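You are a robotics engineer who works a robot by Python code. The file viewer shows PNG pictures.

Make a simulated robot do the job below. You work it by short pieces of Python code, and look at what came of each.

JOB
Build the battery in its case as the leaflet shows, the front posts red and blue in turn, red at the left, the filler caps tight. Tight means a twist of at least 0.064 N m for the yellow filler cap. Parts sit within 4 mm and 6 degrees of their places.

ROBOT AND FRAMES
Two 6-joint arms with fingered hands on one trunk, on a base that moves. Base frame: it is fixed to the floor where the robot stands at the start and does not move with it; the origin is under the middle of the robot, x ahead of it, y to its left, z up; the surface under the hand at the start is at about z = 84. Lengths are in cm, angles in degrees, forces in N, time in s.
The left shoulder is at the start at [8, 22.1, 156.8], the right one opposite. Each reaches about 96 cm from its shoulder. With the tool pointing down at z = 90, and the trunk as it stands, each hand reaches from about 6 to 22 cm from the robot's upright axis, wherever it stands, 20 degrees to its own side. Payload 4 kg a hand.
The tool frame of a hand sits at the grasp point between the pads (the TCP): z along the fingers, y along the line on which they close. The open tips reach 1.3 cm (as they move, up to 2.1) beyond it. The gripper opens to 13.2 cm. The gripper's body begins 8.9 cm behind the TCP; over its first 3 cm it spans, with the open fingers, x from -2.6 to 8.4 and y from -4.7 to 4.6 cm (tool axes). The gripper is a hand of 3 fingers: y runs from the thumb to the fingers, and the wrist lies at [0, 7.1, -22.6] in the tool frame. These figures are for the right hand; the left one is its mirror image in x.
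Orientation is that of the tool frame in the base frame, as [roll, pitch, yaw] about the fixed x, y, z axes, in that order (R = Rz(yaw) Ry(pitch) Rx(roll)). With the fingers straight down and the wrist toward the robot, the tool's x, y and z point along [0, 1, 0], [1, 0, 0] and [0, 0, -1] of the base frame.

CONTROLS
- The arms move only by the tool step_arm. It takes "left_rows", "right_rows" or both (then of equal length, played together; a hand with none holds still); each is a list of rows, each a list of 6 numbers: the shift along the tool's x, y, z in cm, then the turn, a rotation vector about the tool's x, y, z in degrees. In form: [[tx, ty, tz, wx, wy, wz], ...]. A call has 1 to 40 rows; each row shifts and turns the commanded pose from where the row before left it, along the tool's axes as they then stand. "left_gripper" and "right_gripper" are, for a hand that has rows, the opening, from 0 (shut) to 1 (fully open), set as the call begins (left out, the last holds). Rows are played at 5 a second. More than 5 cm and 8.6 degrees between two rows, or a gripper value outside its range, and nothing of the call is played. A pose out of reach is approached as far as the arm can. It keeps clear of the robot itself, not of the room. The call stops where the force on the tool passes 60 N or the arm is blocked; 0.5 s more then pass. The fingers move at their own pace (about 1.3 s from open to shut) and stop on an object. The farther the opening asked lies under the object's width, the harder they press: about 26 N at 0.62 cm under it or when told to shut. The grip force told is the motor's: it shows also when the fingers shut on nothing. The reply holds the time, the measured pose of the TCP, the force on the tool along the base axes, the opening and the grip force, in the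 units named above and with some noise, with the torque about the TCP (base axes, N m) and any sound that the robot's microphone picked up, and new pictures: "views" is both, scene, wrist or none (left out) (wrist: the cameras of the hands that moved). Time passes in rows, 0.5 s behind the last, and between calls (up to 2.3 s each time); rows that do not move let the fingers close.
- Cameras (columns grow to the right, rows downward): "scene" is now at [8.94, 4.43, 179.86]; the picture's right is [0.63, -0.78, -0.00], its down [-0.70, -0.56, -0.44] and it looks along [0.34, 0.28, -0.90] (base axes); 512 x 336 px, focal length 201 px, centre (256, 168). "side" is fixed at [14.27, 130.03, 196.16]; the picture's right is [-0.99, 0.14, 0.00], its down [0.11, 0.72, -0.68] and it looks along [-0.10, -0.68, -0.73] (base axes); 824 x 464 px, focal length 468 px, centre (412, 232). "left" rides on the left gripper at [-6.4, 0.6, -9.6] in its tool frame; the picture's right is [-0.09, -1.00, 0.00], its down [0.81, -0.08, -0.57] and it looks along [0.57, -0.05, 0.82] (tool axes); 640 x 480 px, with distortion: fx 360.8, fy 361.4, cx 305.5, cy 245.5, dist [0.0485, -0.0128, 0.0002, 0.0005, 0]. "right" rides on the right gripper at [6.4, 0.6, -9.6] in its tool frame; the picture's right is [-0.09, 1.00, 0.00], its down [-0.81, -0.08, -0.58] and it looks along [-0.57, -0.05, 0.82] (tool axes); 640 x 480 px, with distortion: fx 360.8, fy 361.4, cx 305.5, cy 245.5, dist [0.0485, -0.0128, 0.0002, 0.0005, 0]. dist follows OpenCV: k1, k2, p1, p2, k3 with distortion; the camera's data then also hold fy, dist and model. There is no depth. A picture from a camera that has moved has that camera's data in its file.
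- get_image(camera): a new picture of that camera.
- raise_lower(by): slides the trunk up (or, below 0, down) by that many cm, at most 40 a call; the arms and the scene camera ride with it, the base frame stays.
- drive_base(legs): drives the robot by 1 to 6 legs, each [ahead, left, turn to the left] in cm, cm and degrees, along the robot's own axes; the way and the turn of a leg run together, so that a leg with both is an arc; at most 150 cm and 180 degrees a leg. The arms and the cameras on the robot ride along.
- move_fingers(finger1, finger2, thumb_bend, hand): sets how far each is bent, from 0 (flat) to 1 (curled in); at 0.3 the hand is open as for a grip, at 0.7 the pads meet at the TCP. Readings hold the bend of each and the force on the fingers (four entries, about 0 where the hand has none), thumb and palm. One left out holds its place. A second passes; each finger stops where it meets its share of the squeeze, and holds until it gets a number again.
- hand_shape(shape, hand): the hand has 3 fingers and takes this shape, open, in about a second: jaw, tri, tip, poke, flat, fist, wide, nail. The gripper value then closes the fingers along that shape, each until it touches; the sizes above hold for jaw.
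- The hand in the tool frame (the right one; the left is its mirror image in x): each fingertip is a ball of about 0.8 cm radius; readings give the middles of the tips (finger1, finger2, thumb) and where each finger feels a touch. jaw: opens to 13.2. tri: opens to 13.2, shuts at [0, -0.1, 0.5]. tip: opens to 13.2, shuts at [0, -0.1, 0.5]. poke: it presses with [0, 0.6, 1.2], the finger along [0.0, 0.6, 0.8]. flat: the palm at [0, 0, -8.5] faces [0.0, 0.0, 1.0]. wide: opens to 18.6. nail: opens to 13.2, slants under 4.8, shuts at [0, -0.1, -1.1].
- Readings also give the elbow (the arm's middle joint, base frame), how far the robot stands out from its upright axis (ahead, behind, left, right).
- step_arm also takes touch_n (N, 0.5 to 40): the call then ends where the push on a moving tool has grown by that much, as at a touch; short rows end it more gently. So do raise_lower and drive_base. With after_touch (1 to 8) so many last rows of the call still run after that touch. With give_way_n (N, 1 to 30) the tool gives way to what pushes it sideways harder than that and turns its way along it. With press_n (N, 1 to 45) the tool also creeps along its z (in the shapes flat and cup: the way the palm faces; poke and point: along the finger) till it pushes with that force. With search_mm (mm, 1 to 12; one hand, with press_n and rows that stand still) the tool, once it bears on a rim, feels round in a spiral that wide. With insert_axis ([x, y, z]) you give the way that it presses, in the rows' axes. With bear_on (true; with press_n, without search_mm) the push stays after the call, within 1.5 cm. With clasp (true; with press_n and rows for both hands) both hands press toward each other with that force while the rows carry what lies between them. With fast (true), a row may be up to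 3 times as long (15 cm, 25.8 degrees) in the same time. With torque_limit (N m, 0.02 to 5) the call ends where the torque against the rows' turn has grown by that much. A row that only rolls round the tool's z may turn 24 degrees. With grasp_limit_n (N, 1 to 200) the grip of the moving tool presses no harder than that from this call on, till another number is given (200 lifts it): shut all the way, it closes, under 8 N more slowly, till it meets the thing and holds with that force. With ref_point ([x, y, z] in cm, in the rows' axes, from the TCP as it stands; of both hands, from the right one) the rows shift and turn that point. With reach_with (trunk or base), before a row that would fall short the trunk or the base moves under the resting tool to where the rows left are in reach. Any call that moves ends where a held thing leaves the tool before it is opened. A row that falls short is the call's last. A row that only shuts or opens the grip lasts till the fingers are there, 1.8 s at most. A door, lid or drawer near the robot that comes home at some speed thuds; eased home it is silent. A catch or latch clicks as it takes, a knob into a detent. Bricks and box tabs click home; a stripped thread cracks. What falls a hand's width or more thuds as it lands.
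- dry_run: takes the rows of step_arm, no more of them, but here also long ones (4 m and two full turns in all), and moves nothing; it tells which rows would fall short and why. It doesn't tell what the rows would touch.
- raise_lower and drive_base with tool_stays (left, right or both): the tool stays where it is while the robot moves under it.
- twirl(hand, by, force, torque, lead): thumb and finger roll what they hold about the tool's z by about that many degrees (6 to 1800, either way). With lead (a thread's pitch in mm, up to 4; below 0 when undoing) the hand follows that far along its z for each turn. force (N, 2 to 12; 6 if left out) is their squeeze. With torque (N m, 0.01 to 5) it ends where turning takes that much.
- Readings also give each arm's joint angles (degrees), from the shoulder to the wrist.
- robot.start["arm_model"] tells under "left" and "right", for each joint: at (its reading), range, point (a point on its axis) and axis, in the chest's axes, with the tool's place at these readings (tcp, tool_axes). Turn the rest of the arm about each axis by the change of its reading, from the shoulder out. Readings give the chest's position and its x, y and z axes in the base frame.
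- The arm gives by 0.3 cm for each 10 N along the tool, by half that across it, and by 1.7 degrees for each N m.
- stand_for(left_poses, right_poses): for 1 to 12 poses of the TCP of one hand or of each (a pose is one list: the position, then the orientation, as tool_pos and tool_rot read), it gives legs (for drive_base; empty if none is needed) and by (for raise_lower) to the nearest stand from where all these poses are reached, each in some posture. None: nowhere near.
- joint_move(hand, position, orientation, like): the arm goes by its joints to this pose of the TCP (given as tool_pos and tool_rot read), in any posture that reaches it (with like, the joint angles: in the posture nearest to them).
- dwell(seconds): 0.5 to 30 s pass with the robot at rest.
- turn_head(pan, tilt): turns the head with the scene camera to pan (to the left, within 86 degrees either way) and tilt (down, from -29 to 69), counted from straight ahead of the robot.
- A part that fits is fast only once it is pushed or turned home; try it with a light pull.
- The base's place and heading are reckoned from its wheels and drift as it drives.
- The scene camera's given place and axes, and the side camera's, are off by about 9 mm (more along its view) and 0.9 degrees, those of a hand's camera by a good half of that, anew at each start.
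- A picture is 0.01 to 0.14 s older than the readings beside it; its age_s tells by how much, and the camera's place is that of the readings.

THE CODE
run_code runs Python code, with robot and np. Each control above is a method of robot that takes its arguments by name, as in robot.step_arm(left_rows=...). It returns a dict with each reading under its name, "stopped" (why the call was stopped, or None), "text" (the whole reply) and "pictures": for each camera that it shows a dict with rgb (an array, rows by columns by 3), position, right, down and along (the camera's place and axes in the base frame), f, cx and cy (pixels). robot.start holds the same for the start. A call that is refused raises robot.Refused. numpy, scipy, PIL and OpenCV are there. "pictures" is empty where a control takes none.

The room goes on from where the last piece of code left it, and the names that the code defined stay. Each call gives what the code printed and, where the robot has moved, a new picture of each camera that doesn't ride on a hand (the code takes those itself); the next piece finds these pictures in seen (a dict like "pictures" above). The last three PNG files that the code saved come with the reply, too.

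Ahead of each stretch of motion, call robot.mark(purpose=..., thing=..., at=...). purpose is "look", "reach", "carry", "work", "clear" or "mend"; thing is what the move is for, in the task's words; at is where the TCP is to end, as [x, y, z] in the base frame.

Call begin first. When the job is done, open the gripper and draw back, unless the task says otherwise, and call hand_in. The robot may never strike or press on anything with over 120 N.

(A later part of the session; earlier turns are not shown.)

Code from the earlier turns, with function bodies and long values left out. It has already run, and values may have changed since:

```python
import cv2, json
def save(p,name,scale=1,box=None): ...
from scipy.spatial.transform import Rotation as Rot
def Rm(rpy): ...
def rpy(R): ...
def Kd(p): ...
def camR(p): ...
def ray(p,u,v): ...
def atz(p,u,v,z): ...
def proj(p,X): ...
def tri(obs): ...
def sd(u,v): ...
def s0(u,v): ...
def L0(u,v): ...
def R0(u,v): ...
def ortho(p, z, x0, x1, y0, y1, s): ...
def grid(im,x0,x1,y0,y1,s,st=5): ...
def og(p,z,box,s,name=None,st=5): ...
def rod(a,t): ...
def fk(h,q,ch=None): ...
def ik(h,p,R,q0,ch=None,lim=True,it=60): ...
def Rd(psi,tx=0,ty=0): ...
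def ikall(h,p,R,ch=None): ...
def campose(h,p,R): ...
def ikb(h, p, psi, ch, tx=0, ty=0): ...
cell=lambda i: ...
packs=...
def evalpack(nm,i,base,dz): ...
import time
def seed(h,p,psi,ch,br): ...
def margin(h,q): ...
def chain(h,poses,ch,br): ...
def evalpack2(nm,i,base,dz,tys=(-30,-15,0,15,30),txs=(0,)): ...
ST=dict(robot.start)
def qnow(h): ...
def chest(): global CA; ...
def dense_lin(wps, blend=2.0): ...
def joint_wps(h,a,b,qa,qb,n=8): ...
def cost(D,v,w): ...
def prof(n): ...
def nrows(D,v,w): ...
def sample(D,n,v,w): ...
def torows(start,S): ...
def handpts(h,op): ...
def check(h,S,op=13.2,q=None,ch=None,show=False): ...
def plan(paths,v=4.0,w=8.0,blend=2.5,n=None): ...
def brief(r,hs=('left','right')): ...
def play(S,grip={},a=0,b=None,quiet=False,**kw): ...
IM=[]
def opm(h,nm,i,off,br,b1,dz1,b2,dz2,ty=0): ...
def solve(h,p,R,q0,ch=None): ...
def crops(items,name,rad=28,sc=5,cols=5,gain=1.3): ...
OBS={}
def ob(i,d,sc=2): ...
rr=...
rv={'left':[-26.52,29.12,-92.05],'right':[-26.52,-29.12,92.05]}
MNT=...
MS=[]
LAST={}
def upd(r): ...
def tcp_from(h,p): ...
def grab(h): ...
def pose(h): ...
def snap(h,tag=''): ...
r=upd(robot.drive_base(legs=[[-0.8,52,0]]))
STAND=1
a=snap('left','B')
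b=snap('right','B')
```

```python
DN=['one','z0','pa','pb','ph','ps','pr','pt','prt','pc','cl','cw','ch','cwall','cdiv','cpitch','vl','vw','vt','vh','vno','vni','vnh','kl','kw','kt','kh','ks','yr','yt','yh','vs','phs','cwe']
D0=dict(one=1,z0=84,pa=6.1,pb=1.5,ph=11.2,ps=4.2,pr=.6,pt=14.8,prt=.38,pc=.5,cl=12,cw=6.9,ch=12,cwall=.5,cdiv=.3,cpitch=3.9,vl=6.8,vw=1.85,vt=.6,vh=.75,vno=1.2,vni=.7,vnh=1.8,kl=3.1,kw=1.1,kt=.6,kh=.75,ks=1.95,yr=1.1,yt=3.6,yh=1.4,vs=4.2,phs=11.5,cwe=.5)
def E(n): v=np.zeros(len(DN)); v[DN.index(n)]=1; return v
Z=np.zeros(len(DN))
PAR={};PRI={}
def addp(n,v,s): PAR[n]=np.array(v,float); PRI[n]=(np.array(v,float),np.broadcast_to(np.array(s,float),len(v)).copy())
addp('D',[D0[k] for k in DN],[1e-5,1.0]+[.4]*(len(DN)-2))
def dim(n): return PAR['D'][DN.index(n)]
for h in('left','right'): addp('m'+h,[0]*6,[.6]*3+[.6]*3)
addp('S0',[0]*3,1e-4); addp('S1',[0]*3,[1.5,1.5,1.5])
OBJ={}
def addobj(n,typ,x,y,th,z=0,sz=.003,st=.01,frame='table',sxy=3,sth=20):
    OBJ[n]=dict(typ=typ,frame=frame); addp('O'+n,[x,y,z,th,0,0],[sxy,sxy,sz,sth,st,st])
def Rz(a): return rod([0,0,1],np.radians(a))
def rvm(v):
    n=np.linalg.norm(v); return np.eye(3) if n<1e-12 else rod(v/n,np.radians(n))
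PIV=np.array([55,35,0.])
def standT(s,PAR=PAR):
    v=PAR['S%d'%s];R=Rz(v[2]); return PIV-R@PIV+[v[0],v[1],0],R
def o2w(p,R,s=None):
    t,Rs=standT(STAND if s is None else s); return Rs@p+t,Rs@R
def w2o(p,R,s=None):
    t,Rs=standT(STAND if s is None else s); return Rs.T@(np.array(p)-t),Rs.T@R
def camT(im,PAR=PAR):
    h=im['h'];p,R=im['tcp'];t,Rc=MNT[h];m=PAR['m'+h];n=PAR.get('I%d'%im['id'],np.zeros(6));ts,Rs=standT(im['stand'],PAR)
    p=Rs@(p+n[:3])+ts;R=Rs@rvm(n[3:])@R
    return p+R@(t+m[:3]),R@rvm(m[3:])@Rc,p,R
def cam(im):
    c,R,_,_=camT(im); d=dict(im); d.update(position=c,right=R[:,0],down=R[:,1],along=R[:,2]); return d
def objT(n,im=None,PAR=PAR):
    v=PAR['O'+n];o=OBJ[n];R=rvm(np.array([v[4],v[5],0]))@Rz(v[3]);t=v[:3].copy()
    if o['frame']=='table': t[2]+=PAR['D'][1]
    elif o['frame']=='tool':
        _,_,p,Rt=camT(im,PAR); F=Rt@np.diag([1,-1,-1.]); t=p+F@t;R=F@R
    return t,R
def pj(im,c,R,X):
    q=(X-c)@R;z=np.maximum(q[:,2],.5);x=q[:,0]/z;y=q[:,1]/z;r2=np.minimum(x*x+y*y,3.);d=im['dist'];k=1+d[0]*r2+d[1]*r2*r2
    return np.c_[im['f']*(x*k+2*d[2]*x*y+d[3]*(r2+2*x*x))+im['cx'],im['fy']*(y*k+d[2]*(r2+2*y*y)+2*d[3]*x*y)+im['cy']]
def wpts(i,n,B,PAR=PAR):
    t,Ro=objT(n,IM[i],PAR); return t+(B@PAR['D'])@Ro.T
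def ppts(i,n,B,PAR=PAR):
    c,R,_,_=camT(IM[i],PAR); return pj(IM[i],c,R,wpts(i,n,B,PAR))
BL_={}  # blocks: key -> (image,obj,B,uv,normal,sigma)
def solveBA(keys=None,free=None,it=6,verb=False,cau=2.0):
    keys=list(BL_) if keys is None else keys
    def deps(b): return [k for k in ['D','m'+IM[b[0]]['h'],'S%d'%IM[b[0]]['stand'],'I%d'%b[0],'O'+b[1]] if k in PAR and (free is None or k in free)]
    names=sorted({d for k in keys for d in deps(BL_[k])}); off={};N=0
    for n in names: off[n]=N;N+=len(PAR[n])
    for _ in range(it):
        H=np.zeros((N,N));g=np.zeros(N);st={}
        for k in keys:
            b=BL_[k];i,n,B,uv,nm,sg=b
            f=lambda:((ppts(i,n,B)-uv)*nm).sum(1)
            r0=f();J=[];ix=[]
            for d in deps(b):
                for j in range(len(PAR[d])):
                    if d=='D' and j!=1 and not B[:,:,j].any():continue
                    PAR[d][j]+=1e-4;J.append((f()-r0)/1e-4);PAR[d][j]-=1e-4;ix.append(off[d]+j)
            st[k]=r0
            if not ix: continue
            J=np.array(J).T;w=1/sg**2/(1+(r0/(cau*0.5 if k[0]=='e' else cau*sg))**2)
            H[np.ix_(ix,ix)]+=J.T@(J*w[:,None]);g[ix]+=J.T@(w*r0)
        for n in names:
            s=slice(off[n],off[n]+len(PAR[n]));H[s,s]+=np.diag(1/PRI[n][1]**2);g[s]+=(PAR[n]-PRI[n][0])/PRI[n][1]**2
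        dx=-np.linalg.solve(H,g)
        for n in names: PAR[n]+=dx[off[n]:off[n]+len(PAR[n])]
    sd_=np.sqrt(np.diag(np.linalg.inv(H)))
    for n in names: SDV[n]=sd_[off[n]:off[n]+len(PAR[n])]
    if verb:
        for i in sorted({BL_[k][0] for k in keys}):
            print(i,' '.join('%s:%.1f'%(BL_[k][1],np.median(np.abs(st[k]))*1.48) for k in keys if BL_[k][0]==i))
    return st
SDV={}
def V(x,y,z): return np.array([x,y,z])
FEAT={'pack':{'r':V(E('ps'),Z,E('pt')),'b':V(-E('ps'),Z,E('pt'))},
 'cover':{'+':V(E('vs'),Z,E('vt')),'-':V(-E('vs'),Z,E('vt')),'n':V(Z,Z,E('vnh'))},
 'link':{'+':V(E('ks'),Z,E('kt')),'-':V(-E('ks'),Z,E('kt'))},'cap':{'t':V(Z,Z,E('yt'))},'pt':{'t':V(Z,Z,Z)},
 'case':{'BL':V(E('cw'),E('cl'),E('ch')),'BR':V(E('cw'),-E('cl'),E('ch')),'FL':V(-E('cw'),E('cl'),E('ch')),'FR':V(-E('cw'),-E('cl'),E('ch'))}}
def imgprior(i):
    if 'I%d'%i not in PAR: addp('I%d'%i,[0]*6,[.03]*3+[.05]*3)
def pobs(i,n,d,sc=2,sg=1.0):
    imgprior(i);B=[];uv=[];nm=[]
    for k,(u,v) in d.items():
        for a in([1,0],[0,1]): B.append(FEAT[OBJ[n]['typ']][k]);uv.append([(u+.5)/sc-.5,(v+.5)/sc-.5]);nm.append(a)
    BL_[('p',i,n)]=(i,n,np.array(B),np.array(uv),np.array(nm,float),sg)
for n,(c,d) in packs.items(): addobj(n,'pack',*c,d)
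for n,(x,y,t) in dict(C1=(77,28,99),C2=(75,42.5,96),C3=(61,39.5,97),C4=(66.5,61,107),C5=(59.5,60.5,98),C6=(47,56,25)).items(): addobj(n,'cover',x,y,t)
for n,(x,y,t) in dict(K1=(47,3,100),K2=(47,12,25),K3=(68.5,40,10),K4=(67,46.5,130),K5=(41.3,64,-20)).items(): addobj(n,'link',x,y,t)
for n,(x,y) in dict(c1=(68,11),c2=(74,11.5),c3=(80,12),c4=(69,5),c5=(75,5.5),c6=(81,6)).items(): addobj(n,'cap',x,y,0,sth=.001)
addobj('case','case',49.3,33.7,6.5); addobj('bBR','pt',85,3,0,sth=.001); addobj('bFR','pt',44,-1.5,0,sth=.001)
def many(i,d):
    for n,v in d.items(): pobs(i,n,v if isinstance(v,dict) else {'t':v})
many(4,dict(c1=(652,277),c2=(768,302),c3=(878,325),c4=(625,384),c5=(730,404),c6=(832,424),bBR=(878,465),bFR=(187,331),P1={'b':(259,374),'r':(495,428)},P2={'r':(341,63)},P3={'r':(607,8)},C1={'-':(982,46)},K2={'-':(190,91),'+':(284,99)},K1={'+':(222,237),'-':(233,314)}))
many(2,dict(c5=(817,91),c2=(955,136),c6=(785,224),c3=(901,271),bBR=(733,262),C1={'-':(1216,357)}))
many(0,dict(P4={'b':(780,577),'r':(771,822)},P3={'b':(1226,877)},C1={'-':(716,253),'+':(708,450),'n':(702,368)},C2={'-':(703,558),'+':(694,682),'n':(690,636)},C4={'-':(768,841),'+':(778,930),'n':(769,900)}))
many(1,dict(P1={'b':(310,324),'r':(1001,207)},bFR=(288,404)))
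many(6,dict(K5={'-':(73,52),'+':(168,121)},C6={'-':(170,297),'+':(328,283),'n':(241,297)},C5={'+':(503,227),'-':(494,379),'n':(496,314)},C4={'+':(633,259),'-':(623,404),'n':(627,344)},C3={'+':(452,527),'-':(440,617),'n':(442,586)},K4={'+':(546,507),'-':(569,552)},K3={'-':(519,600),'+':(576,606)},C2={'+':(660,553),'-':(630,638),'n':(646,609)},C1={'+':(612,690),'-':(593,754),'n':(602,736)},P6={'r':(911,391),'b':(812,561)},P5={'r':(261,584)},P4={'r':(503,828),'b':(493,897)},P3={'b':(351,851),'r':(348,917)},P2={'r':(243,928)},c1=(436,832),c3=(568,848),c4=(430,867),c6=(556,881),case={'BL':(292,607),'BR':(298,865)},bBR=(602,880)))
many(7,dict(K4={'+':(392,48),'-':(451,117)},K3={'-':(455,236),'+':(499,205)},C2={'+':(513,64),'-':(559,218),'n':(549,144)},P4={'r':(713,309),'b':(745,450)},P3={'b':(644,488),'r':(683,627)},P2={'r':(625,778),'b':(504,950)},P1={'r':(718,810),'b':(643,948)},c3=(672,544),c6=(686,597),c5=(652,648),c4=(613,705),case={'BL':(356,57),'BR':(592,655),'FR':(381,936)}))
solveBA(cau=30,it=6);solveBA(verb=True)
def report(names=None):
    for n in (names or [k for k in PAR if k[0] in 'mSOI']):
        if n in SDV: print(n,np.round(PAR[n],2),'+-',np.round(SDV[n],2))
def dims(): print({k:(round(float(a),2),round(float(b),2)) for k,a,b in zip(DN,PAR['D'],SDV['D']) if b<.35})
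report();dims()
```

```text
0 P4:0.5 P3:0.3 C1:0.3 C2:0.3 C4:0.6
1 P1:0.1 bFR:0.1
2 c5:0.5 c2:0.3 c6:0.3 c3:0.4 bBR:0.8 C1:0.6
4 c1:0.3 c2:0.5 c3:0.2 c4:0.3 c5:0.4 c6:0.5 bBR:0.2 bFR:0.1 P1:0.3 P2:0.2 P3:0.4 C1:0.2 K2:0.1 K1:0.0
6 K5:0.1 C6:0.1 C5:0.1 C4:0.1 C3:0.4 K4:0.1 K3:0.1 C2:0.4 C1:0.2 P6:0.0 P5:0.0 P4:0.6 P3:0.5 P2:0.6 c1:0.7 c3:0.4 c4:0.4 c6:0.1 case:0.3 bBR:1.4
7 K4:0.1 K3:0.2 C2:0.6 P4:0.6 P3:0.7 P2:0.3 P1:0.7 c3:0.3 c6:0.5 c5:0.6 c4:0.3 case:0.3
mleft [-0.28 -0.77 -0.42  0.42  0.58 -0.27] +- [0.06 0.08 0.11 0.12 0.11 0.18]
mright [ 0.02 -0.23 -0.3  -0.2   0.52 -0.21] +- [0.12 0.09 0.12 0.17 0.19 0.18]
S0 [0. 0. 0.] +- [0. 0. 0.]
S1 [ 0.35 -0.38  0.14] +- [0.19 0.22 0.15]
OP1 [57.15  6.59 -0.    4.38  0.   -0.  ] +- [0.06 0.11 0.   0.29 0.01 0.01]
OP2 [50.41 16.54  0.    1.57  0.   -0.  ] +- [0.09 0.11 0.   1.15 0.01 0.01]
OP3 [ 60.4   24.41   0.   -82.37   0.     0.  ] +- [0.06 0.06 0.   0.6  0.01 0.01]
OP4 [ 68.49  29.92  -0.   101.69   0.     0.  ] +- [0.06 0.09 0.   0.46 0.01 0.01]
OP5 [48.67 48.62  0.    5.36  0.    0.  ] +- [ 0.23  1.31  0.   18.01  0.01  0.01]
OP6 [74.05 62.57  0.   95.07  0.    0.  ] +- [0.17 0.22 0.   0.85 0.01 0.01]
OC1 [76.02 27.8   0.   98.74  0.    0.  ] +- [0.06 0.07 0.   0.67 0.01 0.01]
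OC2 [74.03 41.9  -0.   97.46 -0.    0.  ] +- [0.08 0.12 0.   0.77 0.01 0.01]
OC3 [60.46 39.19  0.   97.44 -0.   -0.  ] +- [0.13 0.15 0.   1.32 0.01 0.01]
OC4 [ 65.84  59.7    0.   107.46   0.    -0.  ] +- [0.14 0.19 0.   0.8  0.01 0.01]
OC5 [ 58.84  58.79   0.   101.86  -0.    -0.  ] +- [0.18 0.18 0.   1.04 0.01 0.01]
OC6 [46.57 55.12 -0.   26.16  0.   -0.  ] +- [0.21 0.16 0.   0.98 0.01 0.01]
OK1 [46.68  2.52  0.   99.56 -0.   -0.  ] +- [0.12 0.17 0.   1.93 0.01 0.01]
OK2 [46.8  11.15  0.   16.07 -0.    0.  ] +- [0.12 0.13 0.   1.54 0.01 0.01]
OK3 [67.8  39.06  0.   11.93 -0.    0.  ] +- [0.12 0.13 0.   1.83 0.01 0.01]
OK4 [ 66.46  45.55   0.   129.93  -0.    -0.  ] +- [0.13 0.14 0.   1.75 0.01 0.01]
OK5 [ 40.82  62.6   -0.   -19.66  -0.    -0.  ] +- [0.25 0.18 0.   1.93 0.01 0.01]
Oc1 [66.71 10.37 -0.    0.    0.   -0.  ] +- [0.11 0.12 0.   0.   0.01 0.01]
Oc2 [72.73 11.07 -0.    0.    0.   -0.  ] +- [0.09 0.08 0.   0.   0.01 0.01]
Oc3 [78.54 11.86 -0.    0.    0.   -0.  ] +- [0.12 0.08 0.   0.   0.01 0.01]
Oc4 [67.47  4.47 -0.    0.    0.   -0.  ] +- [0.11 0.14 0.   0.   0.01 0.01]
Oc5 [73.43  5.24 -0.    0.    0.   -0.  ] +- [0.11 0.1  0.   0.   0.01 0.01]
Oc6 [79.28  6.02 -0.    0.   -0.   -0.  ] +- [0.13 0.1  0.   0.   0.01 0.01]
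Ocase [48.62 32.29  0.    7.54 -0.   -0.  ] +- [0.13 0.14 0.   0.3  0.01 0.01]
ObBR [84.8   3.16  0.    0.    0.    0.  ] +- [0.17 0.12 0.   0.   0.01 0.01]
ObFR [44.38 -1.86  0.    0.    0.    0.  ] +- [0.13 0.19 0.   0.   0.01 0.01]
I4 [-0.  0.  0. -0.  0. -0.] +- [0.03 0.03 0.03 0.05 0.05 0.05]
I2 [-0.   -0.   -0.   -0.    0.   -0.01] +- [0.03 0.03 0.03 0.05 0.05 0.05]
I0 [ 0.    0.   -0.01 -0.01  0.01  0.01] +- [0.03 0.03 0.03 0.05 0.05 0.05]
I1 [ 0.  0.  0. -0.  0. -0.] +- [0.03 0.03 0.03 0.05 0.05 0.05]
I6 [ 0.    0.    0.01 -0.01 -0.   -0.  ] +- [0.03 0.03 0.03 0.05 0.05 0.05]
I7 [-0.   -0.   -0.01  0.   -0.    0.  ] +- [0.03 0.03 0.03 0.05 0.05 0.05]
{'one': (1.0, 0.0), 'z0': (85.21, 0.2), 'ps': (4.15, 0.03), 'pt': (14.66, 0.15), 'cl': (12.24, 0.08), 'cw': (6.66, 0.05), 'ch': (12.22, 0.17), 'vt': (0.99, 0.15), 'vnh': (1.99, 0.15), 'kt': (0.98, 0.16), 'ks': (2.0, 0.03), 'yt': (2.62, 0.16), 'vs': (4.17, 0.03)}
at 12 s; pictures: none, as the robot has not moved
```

```python
from scipy.spatial import ConvexHull
def seg(a,b,n): t=((np.arange(n)+.5)/n*.9+.05)[:,None,None]; return a*(1-t)+b*t,(b-a)[None].repeat(n,0)
def circ(cx,cy,z,r,n=20):
    a=np.arange(n)*2*np.pi/n
    return np.array([V(cx+np.cos(t)*r,cy+np.sin(t)*r,z) for t in a]),np.array([V(-np.sin(t)*r,np.cos(t)*r,Z) for t in a])
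def rect(x0,x1,y0,y1,z,nx,ny):
    c=[V(x0,y0,z),V(x1,y0,z),V(x1,y1,z),V(x0,y1,z)]; return [seg(c[k],c[(k+1)%4],ny if k%2 else nx) for k in range(4)]
def hullcurve(i,n,B,step=4,skip=None):
    uv=ppts(i,n,B); h=ConvexHull(uv).vertices;Bs=[];Ts=[];carry=step/2
    for a,b in zip(h,np.roll(h,-1)):
        L=np.linalg.norm(uv[b]-uv[a])
        if L>2000: continue
        s=carry
        while s<L:
            if not(skip is not None and skip[a] and skip[b]): Bs.append(B[a]+(B[b]-B[a])*s/L);Ts.append(B[b]-B[a])
            s+=step
        carry=s-L
    return (np.array(Bs),np.array(Ts)) if Bs else None
def boxB(a,b,z0,z1): return np.array([V(sx*a,sy*b,z) for z in(z0,z1) for sx in(1,-1) for sy in(1,-1)])
ONE=E('one')
def curves(i,n):
    o=OBJ[n];typ=o['typ'];out=[]
    if typ=='pack':
        for s,kind in((1,'red'),(-1,'blue')):
            cx=s*E('ps');zb=E('pt')-ONE*o.get('vis',2.6)
            B=np.vstack([circ(cx,Z,zb,E('pr'),32)[0],circ(cx,Z,E('pt')-E('pc'),E('pr'),32)[0],circ(cx,Z,E('pt'),E('prt'),32)[0]])
            out.append((hullcurve(i,n,B,3,np.arange(96)<32),kind))
        if o.get('body',True):
            out.append((hullcurve(i,n,boxB(E('pa'),E('pb'),Z,E('ph')),9),'any'))
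    if typ=='cover':
        out.append((hullcurve(i,n,boxB(E('vl'),E('vw'),Z,E('vt')),7),'purple')) if o.get('body',True) else None
        if o.get('holes',True):
            for s in(1,-1): out.append((circ(s*E('vs'),Z,E('vt'),E('vh')),'dark'))
        if o.get('neck',True): out.append((circ(Z,Z,E('vnh'),E('vni')),'dark'))
    if typ=='link':
        out+=[(c,'bright') for c in rect(-E('kl'),E('kl'),-E('kw'),E('kw'),E('kt'),10,4)]
        if o.get('holes',True):
            for s in(1,-1): out.append((circ(s*E('ks'),Z,E('kt'),E('kh')),'dark'))
    if typ=='cap':
        B=np.vstack([circ(Z,Z,E('yt')-E('yh'),E('yr'),32)[0],circ(Z,Z,E('yt'),E('yr'),32)[0]]); out.append((hullcurve(i,n,B,3),'yellow'))
    if typ=='case':
        out+=[(c,'bright') for c in rect(-E('cw'),E('cw'),-E('cl'),E('cl'),E('ch'),14,24)]
        for k in o.get('cells',range(1,7)):
            y=E('cpitch')*(3.5-k);hw=(E('cpitch')-E('cdiv'))/2;a=E('cw')-E('cwall')
            out+=[(c,'dark') for c in rect(-a,a,y-hw,y+hw,E('ch'),10,3)]
    return [c for c in out if c and c[0] is not None]
def score(kind,c):
    R,G,B=c[...,0],c[...,1],c[...,2]
    return {'red':R-(G+B)/2*1.3,'blue':B-(R+G)/2*1.1,'yellow':(R+G)/2-2.0*B,'purple':2*((R+B)/2-G)+(B-G),'dark':-(R+G+B)/3,'bright':(R+G+B)/3}[kind]
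def boxes(im,skip):
    out=[]
    for n,o in OBJ.items():
        if n==skip or not alive(n,im['id']) or o['typ'] in('pt',):continue
        t,R=objT(n,im);d=dim
        if o['typ']=='pack':
            out.append((t,R,[-d('pa')-.1,-d('pb')-.1,0],[d('pa')+.1,d('pb')+.1,d('ph')+.2]))
            for s in(1,-1): out.append((t,R,[s*d('ps')-.7,-.7,0],[s*d('ps')+.7,.7,d('pt')+.1]))
        if o['typ']=='case': out.append((t,R,[-d('cw')-.1,-d('cl')-.1,0],[d('cw')+.1,d('cl')+.1,d('ch')-.1]))
        if o['typ']=='cover':
            out.append((t,R,[-d('vl'),-d('vw'),0.05],[d('vl'),d('vw'),d('vt')-.1]));out.append((t,R,[-1.1,-1.1,d('vt')+.1],[1.1,1.1,d('vnh')]))
        if o['typ']=='link': out.append((t,R,[-d('kl'),-d('kw'),0.05],[d('kl'),d('kw'),d('kt')]))
        if o['typ']=='cap': out.append((t,R,[-1.15,-1.15,d('yt')-d('yh')],[1.15,1.15,d('yt')]))
    return out
def alive(n,i): return OBJ[n].get('t0',0)<=i<OBJ[n].get('t1',1e9)
def hidden(im,n,X):
    c,_,p,Rt=camT(im);hid=np.zeros(len(X),bool)
    for t,R,lo,hi in boxes(im,n):
        o=(c-t)@R;d=(X-t)@R-o;d[np.abs(d)<1e-9]=1e-9
        a=(np.array(lo)-o)/d;b=(np.array(hi)-o)/d;t0=np.minimum(a,b).max(1);t1=np.maximum(a,b).min(1)
        hid|=(t0<t1)&(t1>0)&(t0<1-.25/np.linalg.norm(d,axis=1))
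    d=X-c;L=np.linalg.norm(d,axis=1);d/=L[:,None]
    for tp in im['tips']:
        sg=np.sign(tp[1]) if abs(tp[1])>.2 else 1;k=np.array([tp[0]*1.1,sg*max(4.2,.55*abs(tp[1])+2.4),-4.2]);bs=np.array([tp[0]*1.1,sg*3,-9])
        for s in np.arange(0,2.01,.1):
            q=tp+(k-tp)*s if s<=1 else k+(bs-k)*(s-1);q=p+Rt@q-c;al=d@q
            hid|=(np.linalg.norm(q-al[:,None]*d,axis=1)<.95+.6*min(s,1))&(al<L+.3)
    return hid
def eobs(i,n,rg=4,minn=8,sg=1.2):
    im=IM[i];imgprior(i);BL_.pop(('e',i,n),None)
    c,Rc,_,_=camT(im);t,_=objT(n,im)
    if 'F' not in im: im['F']=cv2.GaussianBlur(im['rgb'].astype('f'),(0,0),.7)
    Bs=[];UV=[];NM=[]
    for (B,T),kind in curves(i,n):
        X=wpts(i,n,B);q=(X-c)@Rc;uv=ppts(i,n,B);tg=ppts(i,n,B+T*1e-3)-uv;tg/=np.linalg.norm(tg,axis=1)[:,None]+1e-12
        nm=np.c_[tg[:,1],-tg[:,0]]
        if kind in('dark','bright'): nm=-nm   # outward for curves counter-clockwise seen from above
        ok=(q[:,2]>2)&(np.hypot(q[:,0],q[:,1])<1.25*q[:,2])&(uv.min(1)>rg+1)&(uv[:,0]<638-rg)&(uv[:,1]<478-rg)
        if not ok.any():continue
        ok&=~hidden(im,n,X)
        if not ok.any():continue
        B,uv,nm=B[ok],uv[ok],nm[ok];s=np.arange(-rg-1,rg+1.01,.25)
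        g=uv[:,None]+nm[:,None]*s[None,:,None];col=cv2.remap(im['F'],g[...,0].astype('f'),g[...,1].astype('f'),cv2.INTER_LINEAR,borderMode=cv2.BORDER_REPLICATE)
        if kind=='any': dv=np.linalg.norm(col[:,:-4]-col[:,4:],axis=2)/1.7
        else: f=score(kind,col);dv=f[:,:-4]-f[:,4:]
        s=s[2:-2];j=np.argmax(dv*np.exp(-.5*(s/(rg*.9))**2),1)
        for a in range(len(B)):
            k=j[a]
            while 0<k<len(s)-1 and max(dv[a,k-1],dv[a,k+1])>dv[a,k]: k+=1 if dv[a,k+1]>dv[a,k-1] else -1
            if k<2 or k>len(s)-3 or dv[a,k]<4: continue
            lo,hi=max(0,k-5),k+6;w=np.maximum(dv[a,lo:hi]-.6*dv[a,k],0)
            Bs.append(B[a]);UV.append(uv[a]+nm[a]*(w@s[lo:hi])/w.sum());NM.append(nm[a])
    if len(Bs)>=minn: BL_[('e',i,n)]=(i,n,np.array(Bs),np.array(UV),np.array(NM),sg*max(1,np.sqrt(len(Bs)/40)))
    return len(Bs)
def overlay(i,name,sc=2,box=None,names=None,gain=1.25):
    im=IM[i];box=box or(0,0,640,480);o=np.array(box[:2])
    v=np.clip(cv2.resize(im['rgb'][box[1]:box[3],box[0]:box[2]],None,fx=sc,fy=sc,interpolation=cv2.INTER_CUBIC)*gain,0,255).astype('uint8').copy()
    c,Rc,_,_=camT(im);tp=lambda u:tuple(np.round(((u-o+.5)*sc-.5)*16).astype(int).tolist())
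    for n in names or OBJ:
        if not alive(n,i) or OBJ[n]['typ']=='pt':continue
        if (objT(n,im)[0]-c)@Rc[:,2]<1: continue
        for (B,T),kind in curves(i,n):
            X=wpts(i,n,B);q=(X-c)@Rc;ok=~hidden(im,n,X)&(np.hypot(q[:,0],q[:,1])<1.25*q[:,2])
            for u in ppts(i,n,B)[ok]: cv2.circle(v,tp(u),18,(0,255,0),-1,cv2.LINE_AA,4)
    save(v,name)
def infront(i,n):
    c,Rc,_,_=camT(IM[i]);q=(objT(n,IM[i])[0]+[0,0,6 if OBJ[n]['typ'] in('pack','case') else 0]-c)@Rc
    return q[2]>3 and np.hypot(q[0],q[1])<1.4*q[2]+6 and np.linalg.norm(q)<62
def track(ims,names=None,rg=4):
    for i in ims:
        for n in names or OBJ:
            if alive(n,i) and OBJ[n]['typ']!='pt' and infront(i,n): eobs(i,n,rg)
OBJ['P5']['skip']=1
PAR['D'][DN.index('z0')]=85.1
for k,vv in dict(vt=1.0,kt=1.0,cwall=.45).items(): pass
t0=time.time()
for rg in (6,4,3):
    track([0,1,2,4,6,7],rg=rg); solveBA(it=3)
solveBA(it=1,verb=True); print(time.time()-t0)
report();dims()
overlay(6,'a.png');overlay(7,'b.png');overlay(4,'c.png')
```

```text
0 P4:0.6 P3:1.0 C1:0.3 C2:0.2 C4:0.2 P3:0.3 P4:0.4 P6:1.7 C1:0.4 C2:0.2 C4:0.4 K3:0.1
1 P1:1.0 bFR:0.1 P1:0.5 K1:0.7 c5:0.3
2 c5:1.2 c2:1.9 c6:0.9 c3:0.2 bBR:1.1 C1:0.6 C1:0.3 c2:0.4 c3:0.3 c5:0.2 c6:0.3
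4 c1:0.4 c2:0.5 c3:0.5 c4:0.3 c5:0.3 c6:0.5 bBR:0.3 bFR:0.2 P1:0.3 P2:0.5 P3:3.3 C1:0.4 K2:0.5 K1:0.4 P1:0.3 P2:0.6 P3:0.6 C1:0.3 K1:0.4 K2:0.2 c1:0.6 c2:0.4 c3:0.4 c4:0.2 c5:0.4 c6:0.3
6 K5:0.3 C6:0.1 C5:0.2 C4:0.3 C3:0.4 K4:0.4 K3:0.2 C2:0.3 C1:0.2 P6:0.4 P5:1.0 P4:0.3 P3:0.2 P2:1.0 c1:0.8 c3:0.7 c4:0.4 c6:0.7 case:0.9 bBR:1.2 P3:0.3 P4:0.8 P5:0.6 P6:1.3 C2:0.2 C3:0.2 C4:0.2 C5:0.2 C6:0.2 K3:0.3 K4:0.2 K5:0.2 case:0.3
7 K4:0.3 K3:0.5 C2:0.6 P4:0.7 P3:0.9 P2:0.7 P1:0.9 c3:0.9 c6:1.4 c5:0.9 c4:0.8 case:0.5 P1:0.4 P2:0.7 P3:0.4 P4:0.3 P5:0.6 C2:0.2 K2:0.4 K3:0.2 K4:0.2 c3:0.3 c4:0.3 c5:0.6 case:0.4
10.724042177200317
mleft [-0.23 -0.73 -0.4   0.46  0.52 -0.42] +- [0.03 0.04 0.07 0.06 0.06 0.11]
mright [-0.05 -0.23 -0.19 -0.17  0.4  -0.13] +- [0.07 0.05 0.08 0.08 0.09 0.1 ]
S0 [0. 0. 0.] +- [0. 0. 0.]
S1 [ 0.26 -0.1   0.12] +- [0.12 0.11 0.08]
OP1 [57.12  6.47 -0.    4.47 -0.    0.  ] +- [0.03 0.06 0.   0.14 0.01 0.01]
OP2 [50.34 16.59 -0.    0.46  0.    0.  ] +- [0.05 0.05 0.   0.34 0.01 0.01]
OP3 [ 60.38  24.53   0.   -82.35   0.    -0.  ] +- [0.04 0.03 0.   0.2  0.01 0.01]
OP4 [ 68.54  30.03   0.   101.38  -0.    -0.  ] +- [0.03 0.04 0.   0.19 0.01 0.01]
OP5 [48.58 48.31 -0.    9.12 -0.    0.  ] +- [0.1  0.07 0.   0.46 0.01 0.01]
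OP6 [74.06 62.76  0.   94.62 -0.    0.  ] +- [0.09 0.11 0.   0.34 0.01 0.01]
OC1 [76.1  27.87 -0.   98.9   0.   -0.  ] +- [0.04 0.04 0.   0.29 0.01 0.01]
OC2 [74.06 42.01 -0.   97.14  0.   -0.  ] +- [0.05 0.06 0.   0.32 0.01 0.01]
OC3 [60.44 39.27  0.   97.36 -0.   -0.  ] +- [0.07 0.07 0.   0.53 0.01 0.01]
OC4 [ 65.81  59.86   0.   107.49   0.    -0.  ] +- [0.09 0.09 0.   0.35 0.01 0.01]
OC5 [ 58.79  58.94   0.   102.16  -0.    -0.  ] +- [0.1  0.09 0.   0.39 0.01 0.01]
OC6 [46.47 55.24 -0.   26.35  0.   -0.  ] +- [0.12 0.08 0.   0.39 0.01 0.01]
OK1 [ 46.69   2.43   0.   100.65   0.    -0.  ] +- [0.06 0.09 0.   0.73 0.01 0.01]
OK2 [46.79 11.06  0.   15.99 -0.   -0.  ] +- [0.06 0.07 0.   0.59 0.01 0.01]
OK3 [67.78 39.24 -0.   11.28 -0.    0.  ] +- [0.05 0.06 0.   0.67 0.01 0.01]
OK4 [ 66.43  45.69  -0.   130.25  -0.    -0.  ] +- [0.07 0.07 0.   0.66 0.01 0.01]
OK5 [ 40.74  62.78   0.   -19.78  -0.     0.  ] +- [0.14 0.09 0.   0.69 0.01 0.01]
Oc1 [66.74 10.32 -0.    0.   -0.   -0.  ] +- [0.05 0.05 0.   0.   0.01 0.01]
Oc2 [72.68 11.09  0.    0.    0.    0.  ] +- [0.05 0.04 0.   0.   0.01 0.01]
Oc3 [78.61 11.84 -0.   -0.   -0.   -0.  ] +- [0.06 0.04 0.   0.   0.01 0.01]
Oc4 [67.52  4.47  0.   -0.   -0.   -0.  ] +- [0.05 0.07 0.   0.   0.01 0.01]
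Oc5 [73.42  5.19 -0.   -0.   -0.    0.  ] +- [0.06 0.05 0.   0.   0.01 0.01]
Oc6 [79.38  5.92 -0.    0.   -0.   -0.  ] +- [0.07 0.05 0.   0.   0.01 0.01]
Ocase [48.56 32.56  0.    7.37 -0.   -0.  ] +- [0.07 0.06 0.   0.17 0.01 0.01]
ObBR [84.71  3.29 -0.    0.    0.    0.  ] +- [0.12 0.1  0.   0.   0.01 0.01]
ObFR [44.48 -1.84 -0.    0.    0.    0.  ] +- [0.08 0.12 0.   0.   0.01 0.01]
I4 [-0.01  0.01  0.02  0.    0.01  0.03] +- [0.03 0.03 0.03 0.05 0.04 0.04]
I2 [ 0.01 -0.   -0.01  0.01 -0.01 -0.03] +- [0.03 0.03 0.03 0.05 0.05 0.05]
I0 [ 0.    0.   -0.04 -0.04  0.02 -0.01] +- [0.03 0.03 0.03 0.04 0.05 0.05]
I1 [ 0.01 -0.    0.01 -0.   -0.01 -0.  ] +- [0.03 0.03 0.03 0.05 0.05 0.05]
I6 [-0.   -0.    0.02 -0.05 -0.   -0.01] +- [0.03 0.03 0.03 0.04 0.05 0.05]
I7 [ 0.    0.   -0.01 -0.    0.01  0.01] +- [0.03 0.03 0.03 0.05 0.05 0.05]
{'one': (1.0, 0.0), 'z0': (85.34, 0.1), 'pa': (6.01, 0.02), 'pb': (1.64, 0.01), 'ph': (10.84, 0.06), 'ps': (4.18, 0.01), 'pr': (0.59, 0.01), 'pt': (14.38, 0.06), 'prt': (0.42, 0.02), 'pc': (0.39, 0.05), 'cl': (12.22, 0.04), 'cw': (6.66, 0.03), 'ch': (12.01, 0.06), 'cwall': (0.49, 0.04), 'cdiv': (0.46, 0.04), 'cpitch': (3.98, 0.02), 'vl': (6.54, 0.03), 'vw': (1.89, 0.01), 'vt': (0.66, 0.05), 'vh': (0.69, 0.01), 'vni': (0.67, 0.02), 'vnh': (1.69, 0.05), 'kl': (3.08, 0.02), 'kw': (1.09, 0.01), 'kt': (0.76, 0.05), 'kh': (0.7, 0.01), 'ks': (1.99, 0.01), 'yr': (1.04, 0.01), 'yt': (2.37, 0.08), 'yh': (1.3, 0.05), 'vs': (4.19, 0.02)}
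at 12 s; pictures: a.png, b.png, c.png
```

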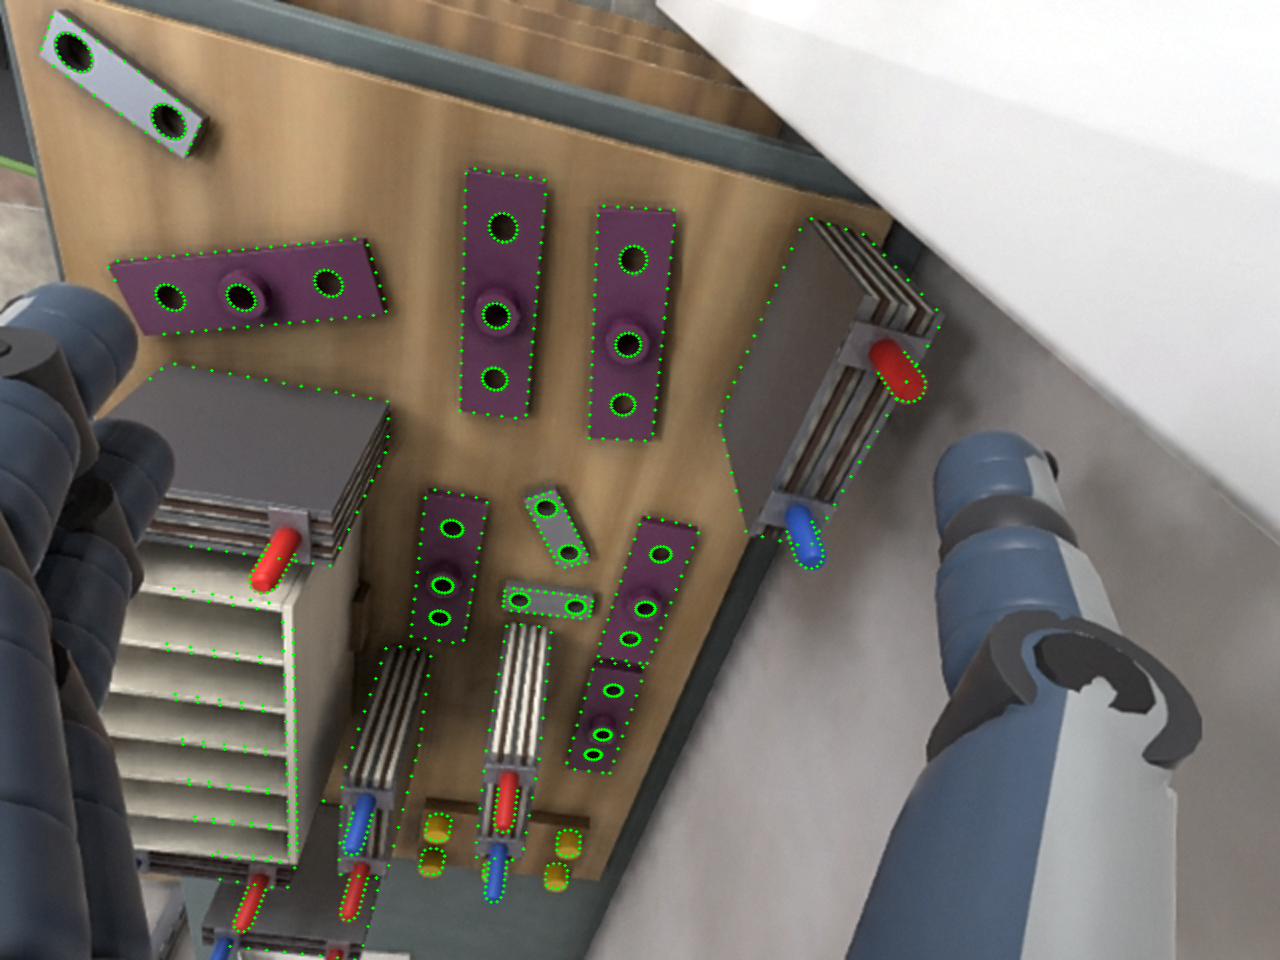

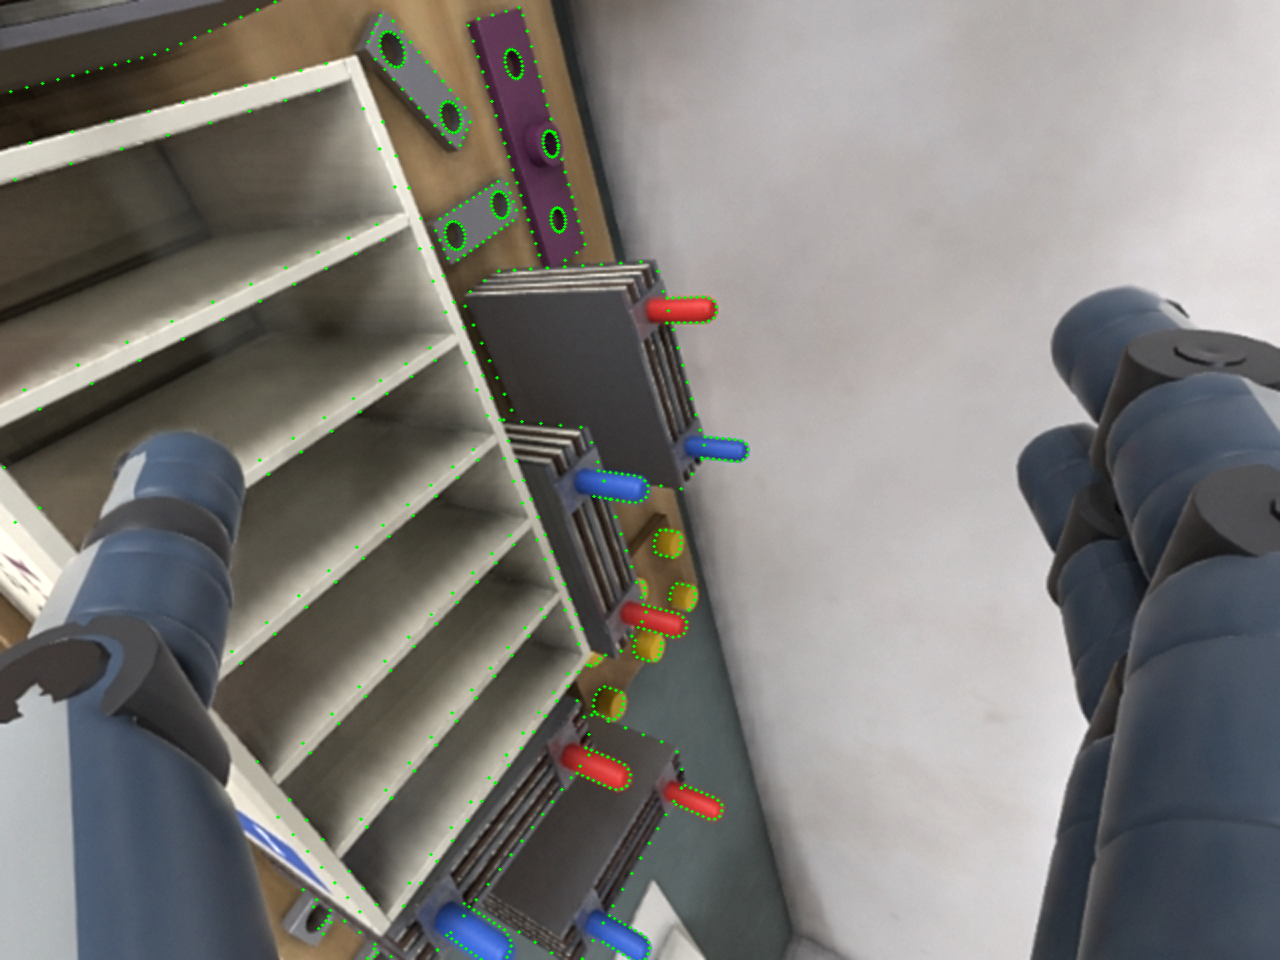

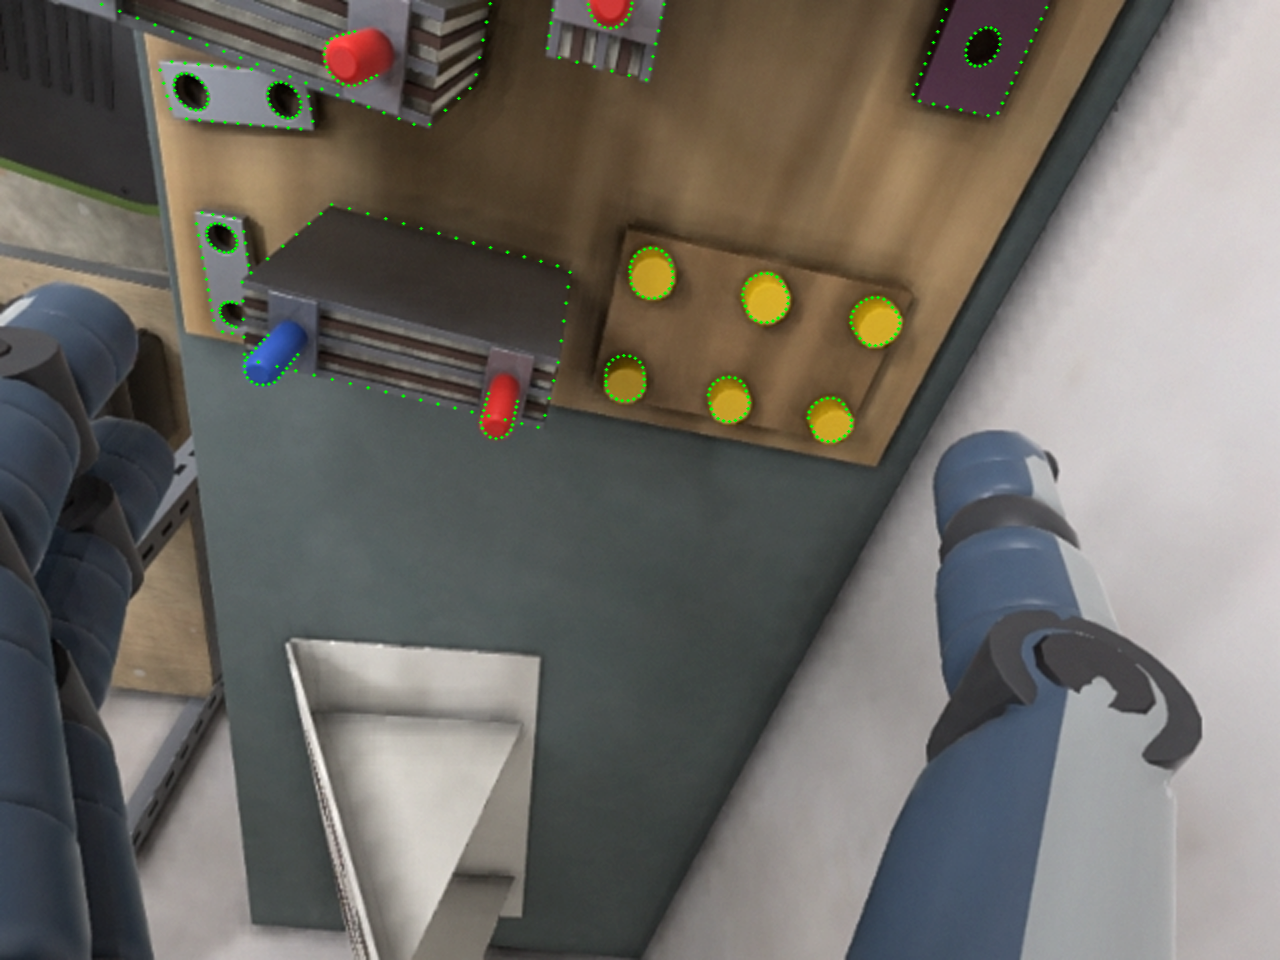

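```python
c6=cam(IM[6]);c4=cam(IM[4])
for u,v in [(915,237),(780,545),(700,725),(600,925)]: print('wall',atz(c6,u/2,v/2,84.2))
for u,v in [(1170,0),(880,510),(650,950)]: print('wall',atz(c4,u/2,v/2,84.2))
for u,v in [(850,188),(657,5),(800,52),(1280,185),(1280,540)]:
    r_=ray(c6,u/2,v/2); print('frame ray az',np.degrees(np.arctan2(r_[1],r_[0])),atz(c6,u/2,v/2,84.2))
print(c6['position'])
sc_=seen['scene']; save(sc_,'a.png',8,(90,170,220,290))
save(np.clip((IM[6]['rgb'][:300,300:].astype('f')-120)*2.5,0,255).astype('uint8'),'b.png',3)
def cellxy(k):
    t,R=objT('case'); return (t+R@[0,dim('cpitch')*(3.5-k),0])[:2]
cell=cellxy
for n in packs: packs[n]=(tuple(PAR['O'+n][:2]),PAR['O'+n][3])
def opm(h,nm,i,off,br,c1,c2,ty=0):
    c,d=packs[nm];dt=PAR['Ocase'][3]+(180 if i%2 else 0);rot=(dt-d+180)%360-180;a=d+off;b=a+rot
    m1=chain(h,[((*c,95.8),a,0,ty),((*c,101),a,0,ty)],np.array(c1),br)
    m2=chain(h,[((*cell(i),109.3),b,0,ty),((*cell(i),98.8),b,0,ty)],np.array(c2),br)
    return np.round(m1+m2).astype(int).tolist()
ch=chest();print(ch)
for dz in (2,0,-3):
  for ty in (0,10,-10):
    print(dz,ty,'P4>3',opm('right','P4',3,180,-1,ch+[0,0,dz],ch+[0,0,2],ty),'P4>1',opm('right','P4',1,180,-1,ch+[0,0,dz],ch+[0,0,2],ty),'P6>1',opm('left','P6',1,180,-1,ch+[0,0,dz],[-12.5,26,158.8],ty),'P6>3',opm('left','P6',3,180,-1,ch+[0,0,dz],[-12.5,26,158.8],ty))
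```

```text
wall [78.26 69.48 84.2 ]
wall [81.76 48.43 84.2 ]
wall [84.86 28.3  84.2 ]
wall [89.06 -8.13 84.2 ]
wall [84.11 27.87 84.2 ]
wall [87.61 -0.34 84.2 ]
wall [ 96.86 -65.73  84.2 ]
frame ray az -16.229243943648335 [73.79 70.41 84.2 ]
frame ray az -14.852792958400775 [61.75 73.98 84.2 ]
frame ray az 0.03132947743130187 [68.53 74.63 84.2 ]
frame ray az 5.021474049186276 [93.54 77.63 84.2 ]
frame ray az -14.67879865254002 [112.69  60.64  84.2 ]
[ 59.32  74.62 123.05]
[ -0.89  52.49 156.87]
2 0 P4>3 [12, 9, 1, 14] P4>1 [12, 9, 7, 20] P6>1 [-99, 1, 15] P6>3 [-99, 0, 15]
2 10 P4>3 [4, 4, 7, 20] P4>1 [4, 4, 14, 28] P6>1 [-99, 6, 19] P6>3 [-99, 3, 17]
2 -10 P4>3 [20, 14, -4, 8] P4>1 [20, 14, 2, 15] P6>1 [-99, -2, 15] P6>3 [-99, -2, -99]
0 0 P4>3 [11, 8, 1, 14] P4>1 [11, 8, 7, 20] P6>1 [-99, 1, 15] P6>3 [-99, 0, 15]
0 10 P4>3 [4, 4, 7, 20] P4>1 [4, 4, 14, 28] P6>1 [-99, 6, 19] P6>3 [-99, 3, 17]
0 -10 P4>3 [17, 12, -4, 8] P4>1 [17, 12, 2, 15] P6>1 [-99, -2, 15] P6>3 [-99, -2, -99]
-3 0 P4>3 [9, 7, 1, 14] P4>1 [9, 7, 7, 20] P6>1 [19, 13, 1, 15] P6>3 [19, 13, 0, 15]
-3 10 P4>3 [4, 5, 7, 20] P4>1 [4, 5, 14, 28] P6>1 [9, 9, 6, 19] P6>3 [9, 9, 3, 17]
-3 -10 P4>3 [14, 10, -4, 8] P4>1 [14, 10, 2, 15] P6>1 [-99, -2, 15] P6>3 [-99, -2, -99]
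at 12 s; pictures: a.png, b.png
```

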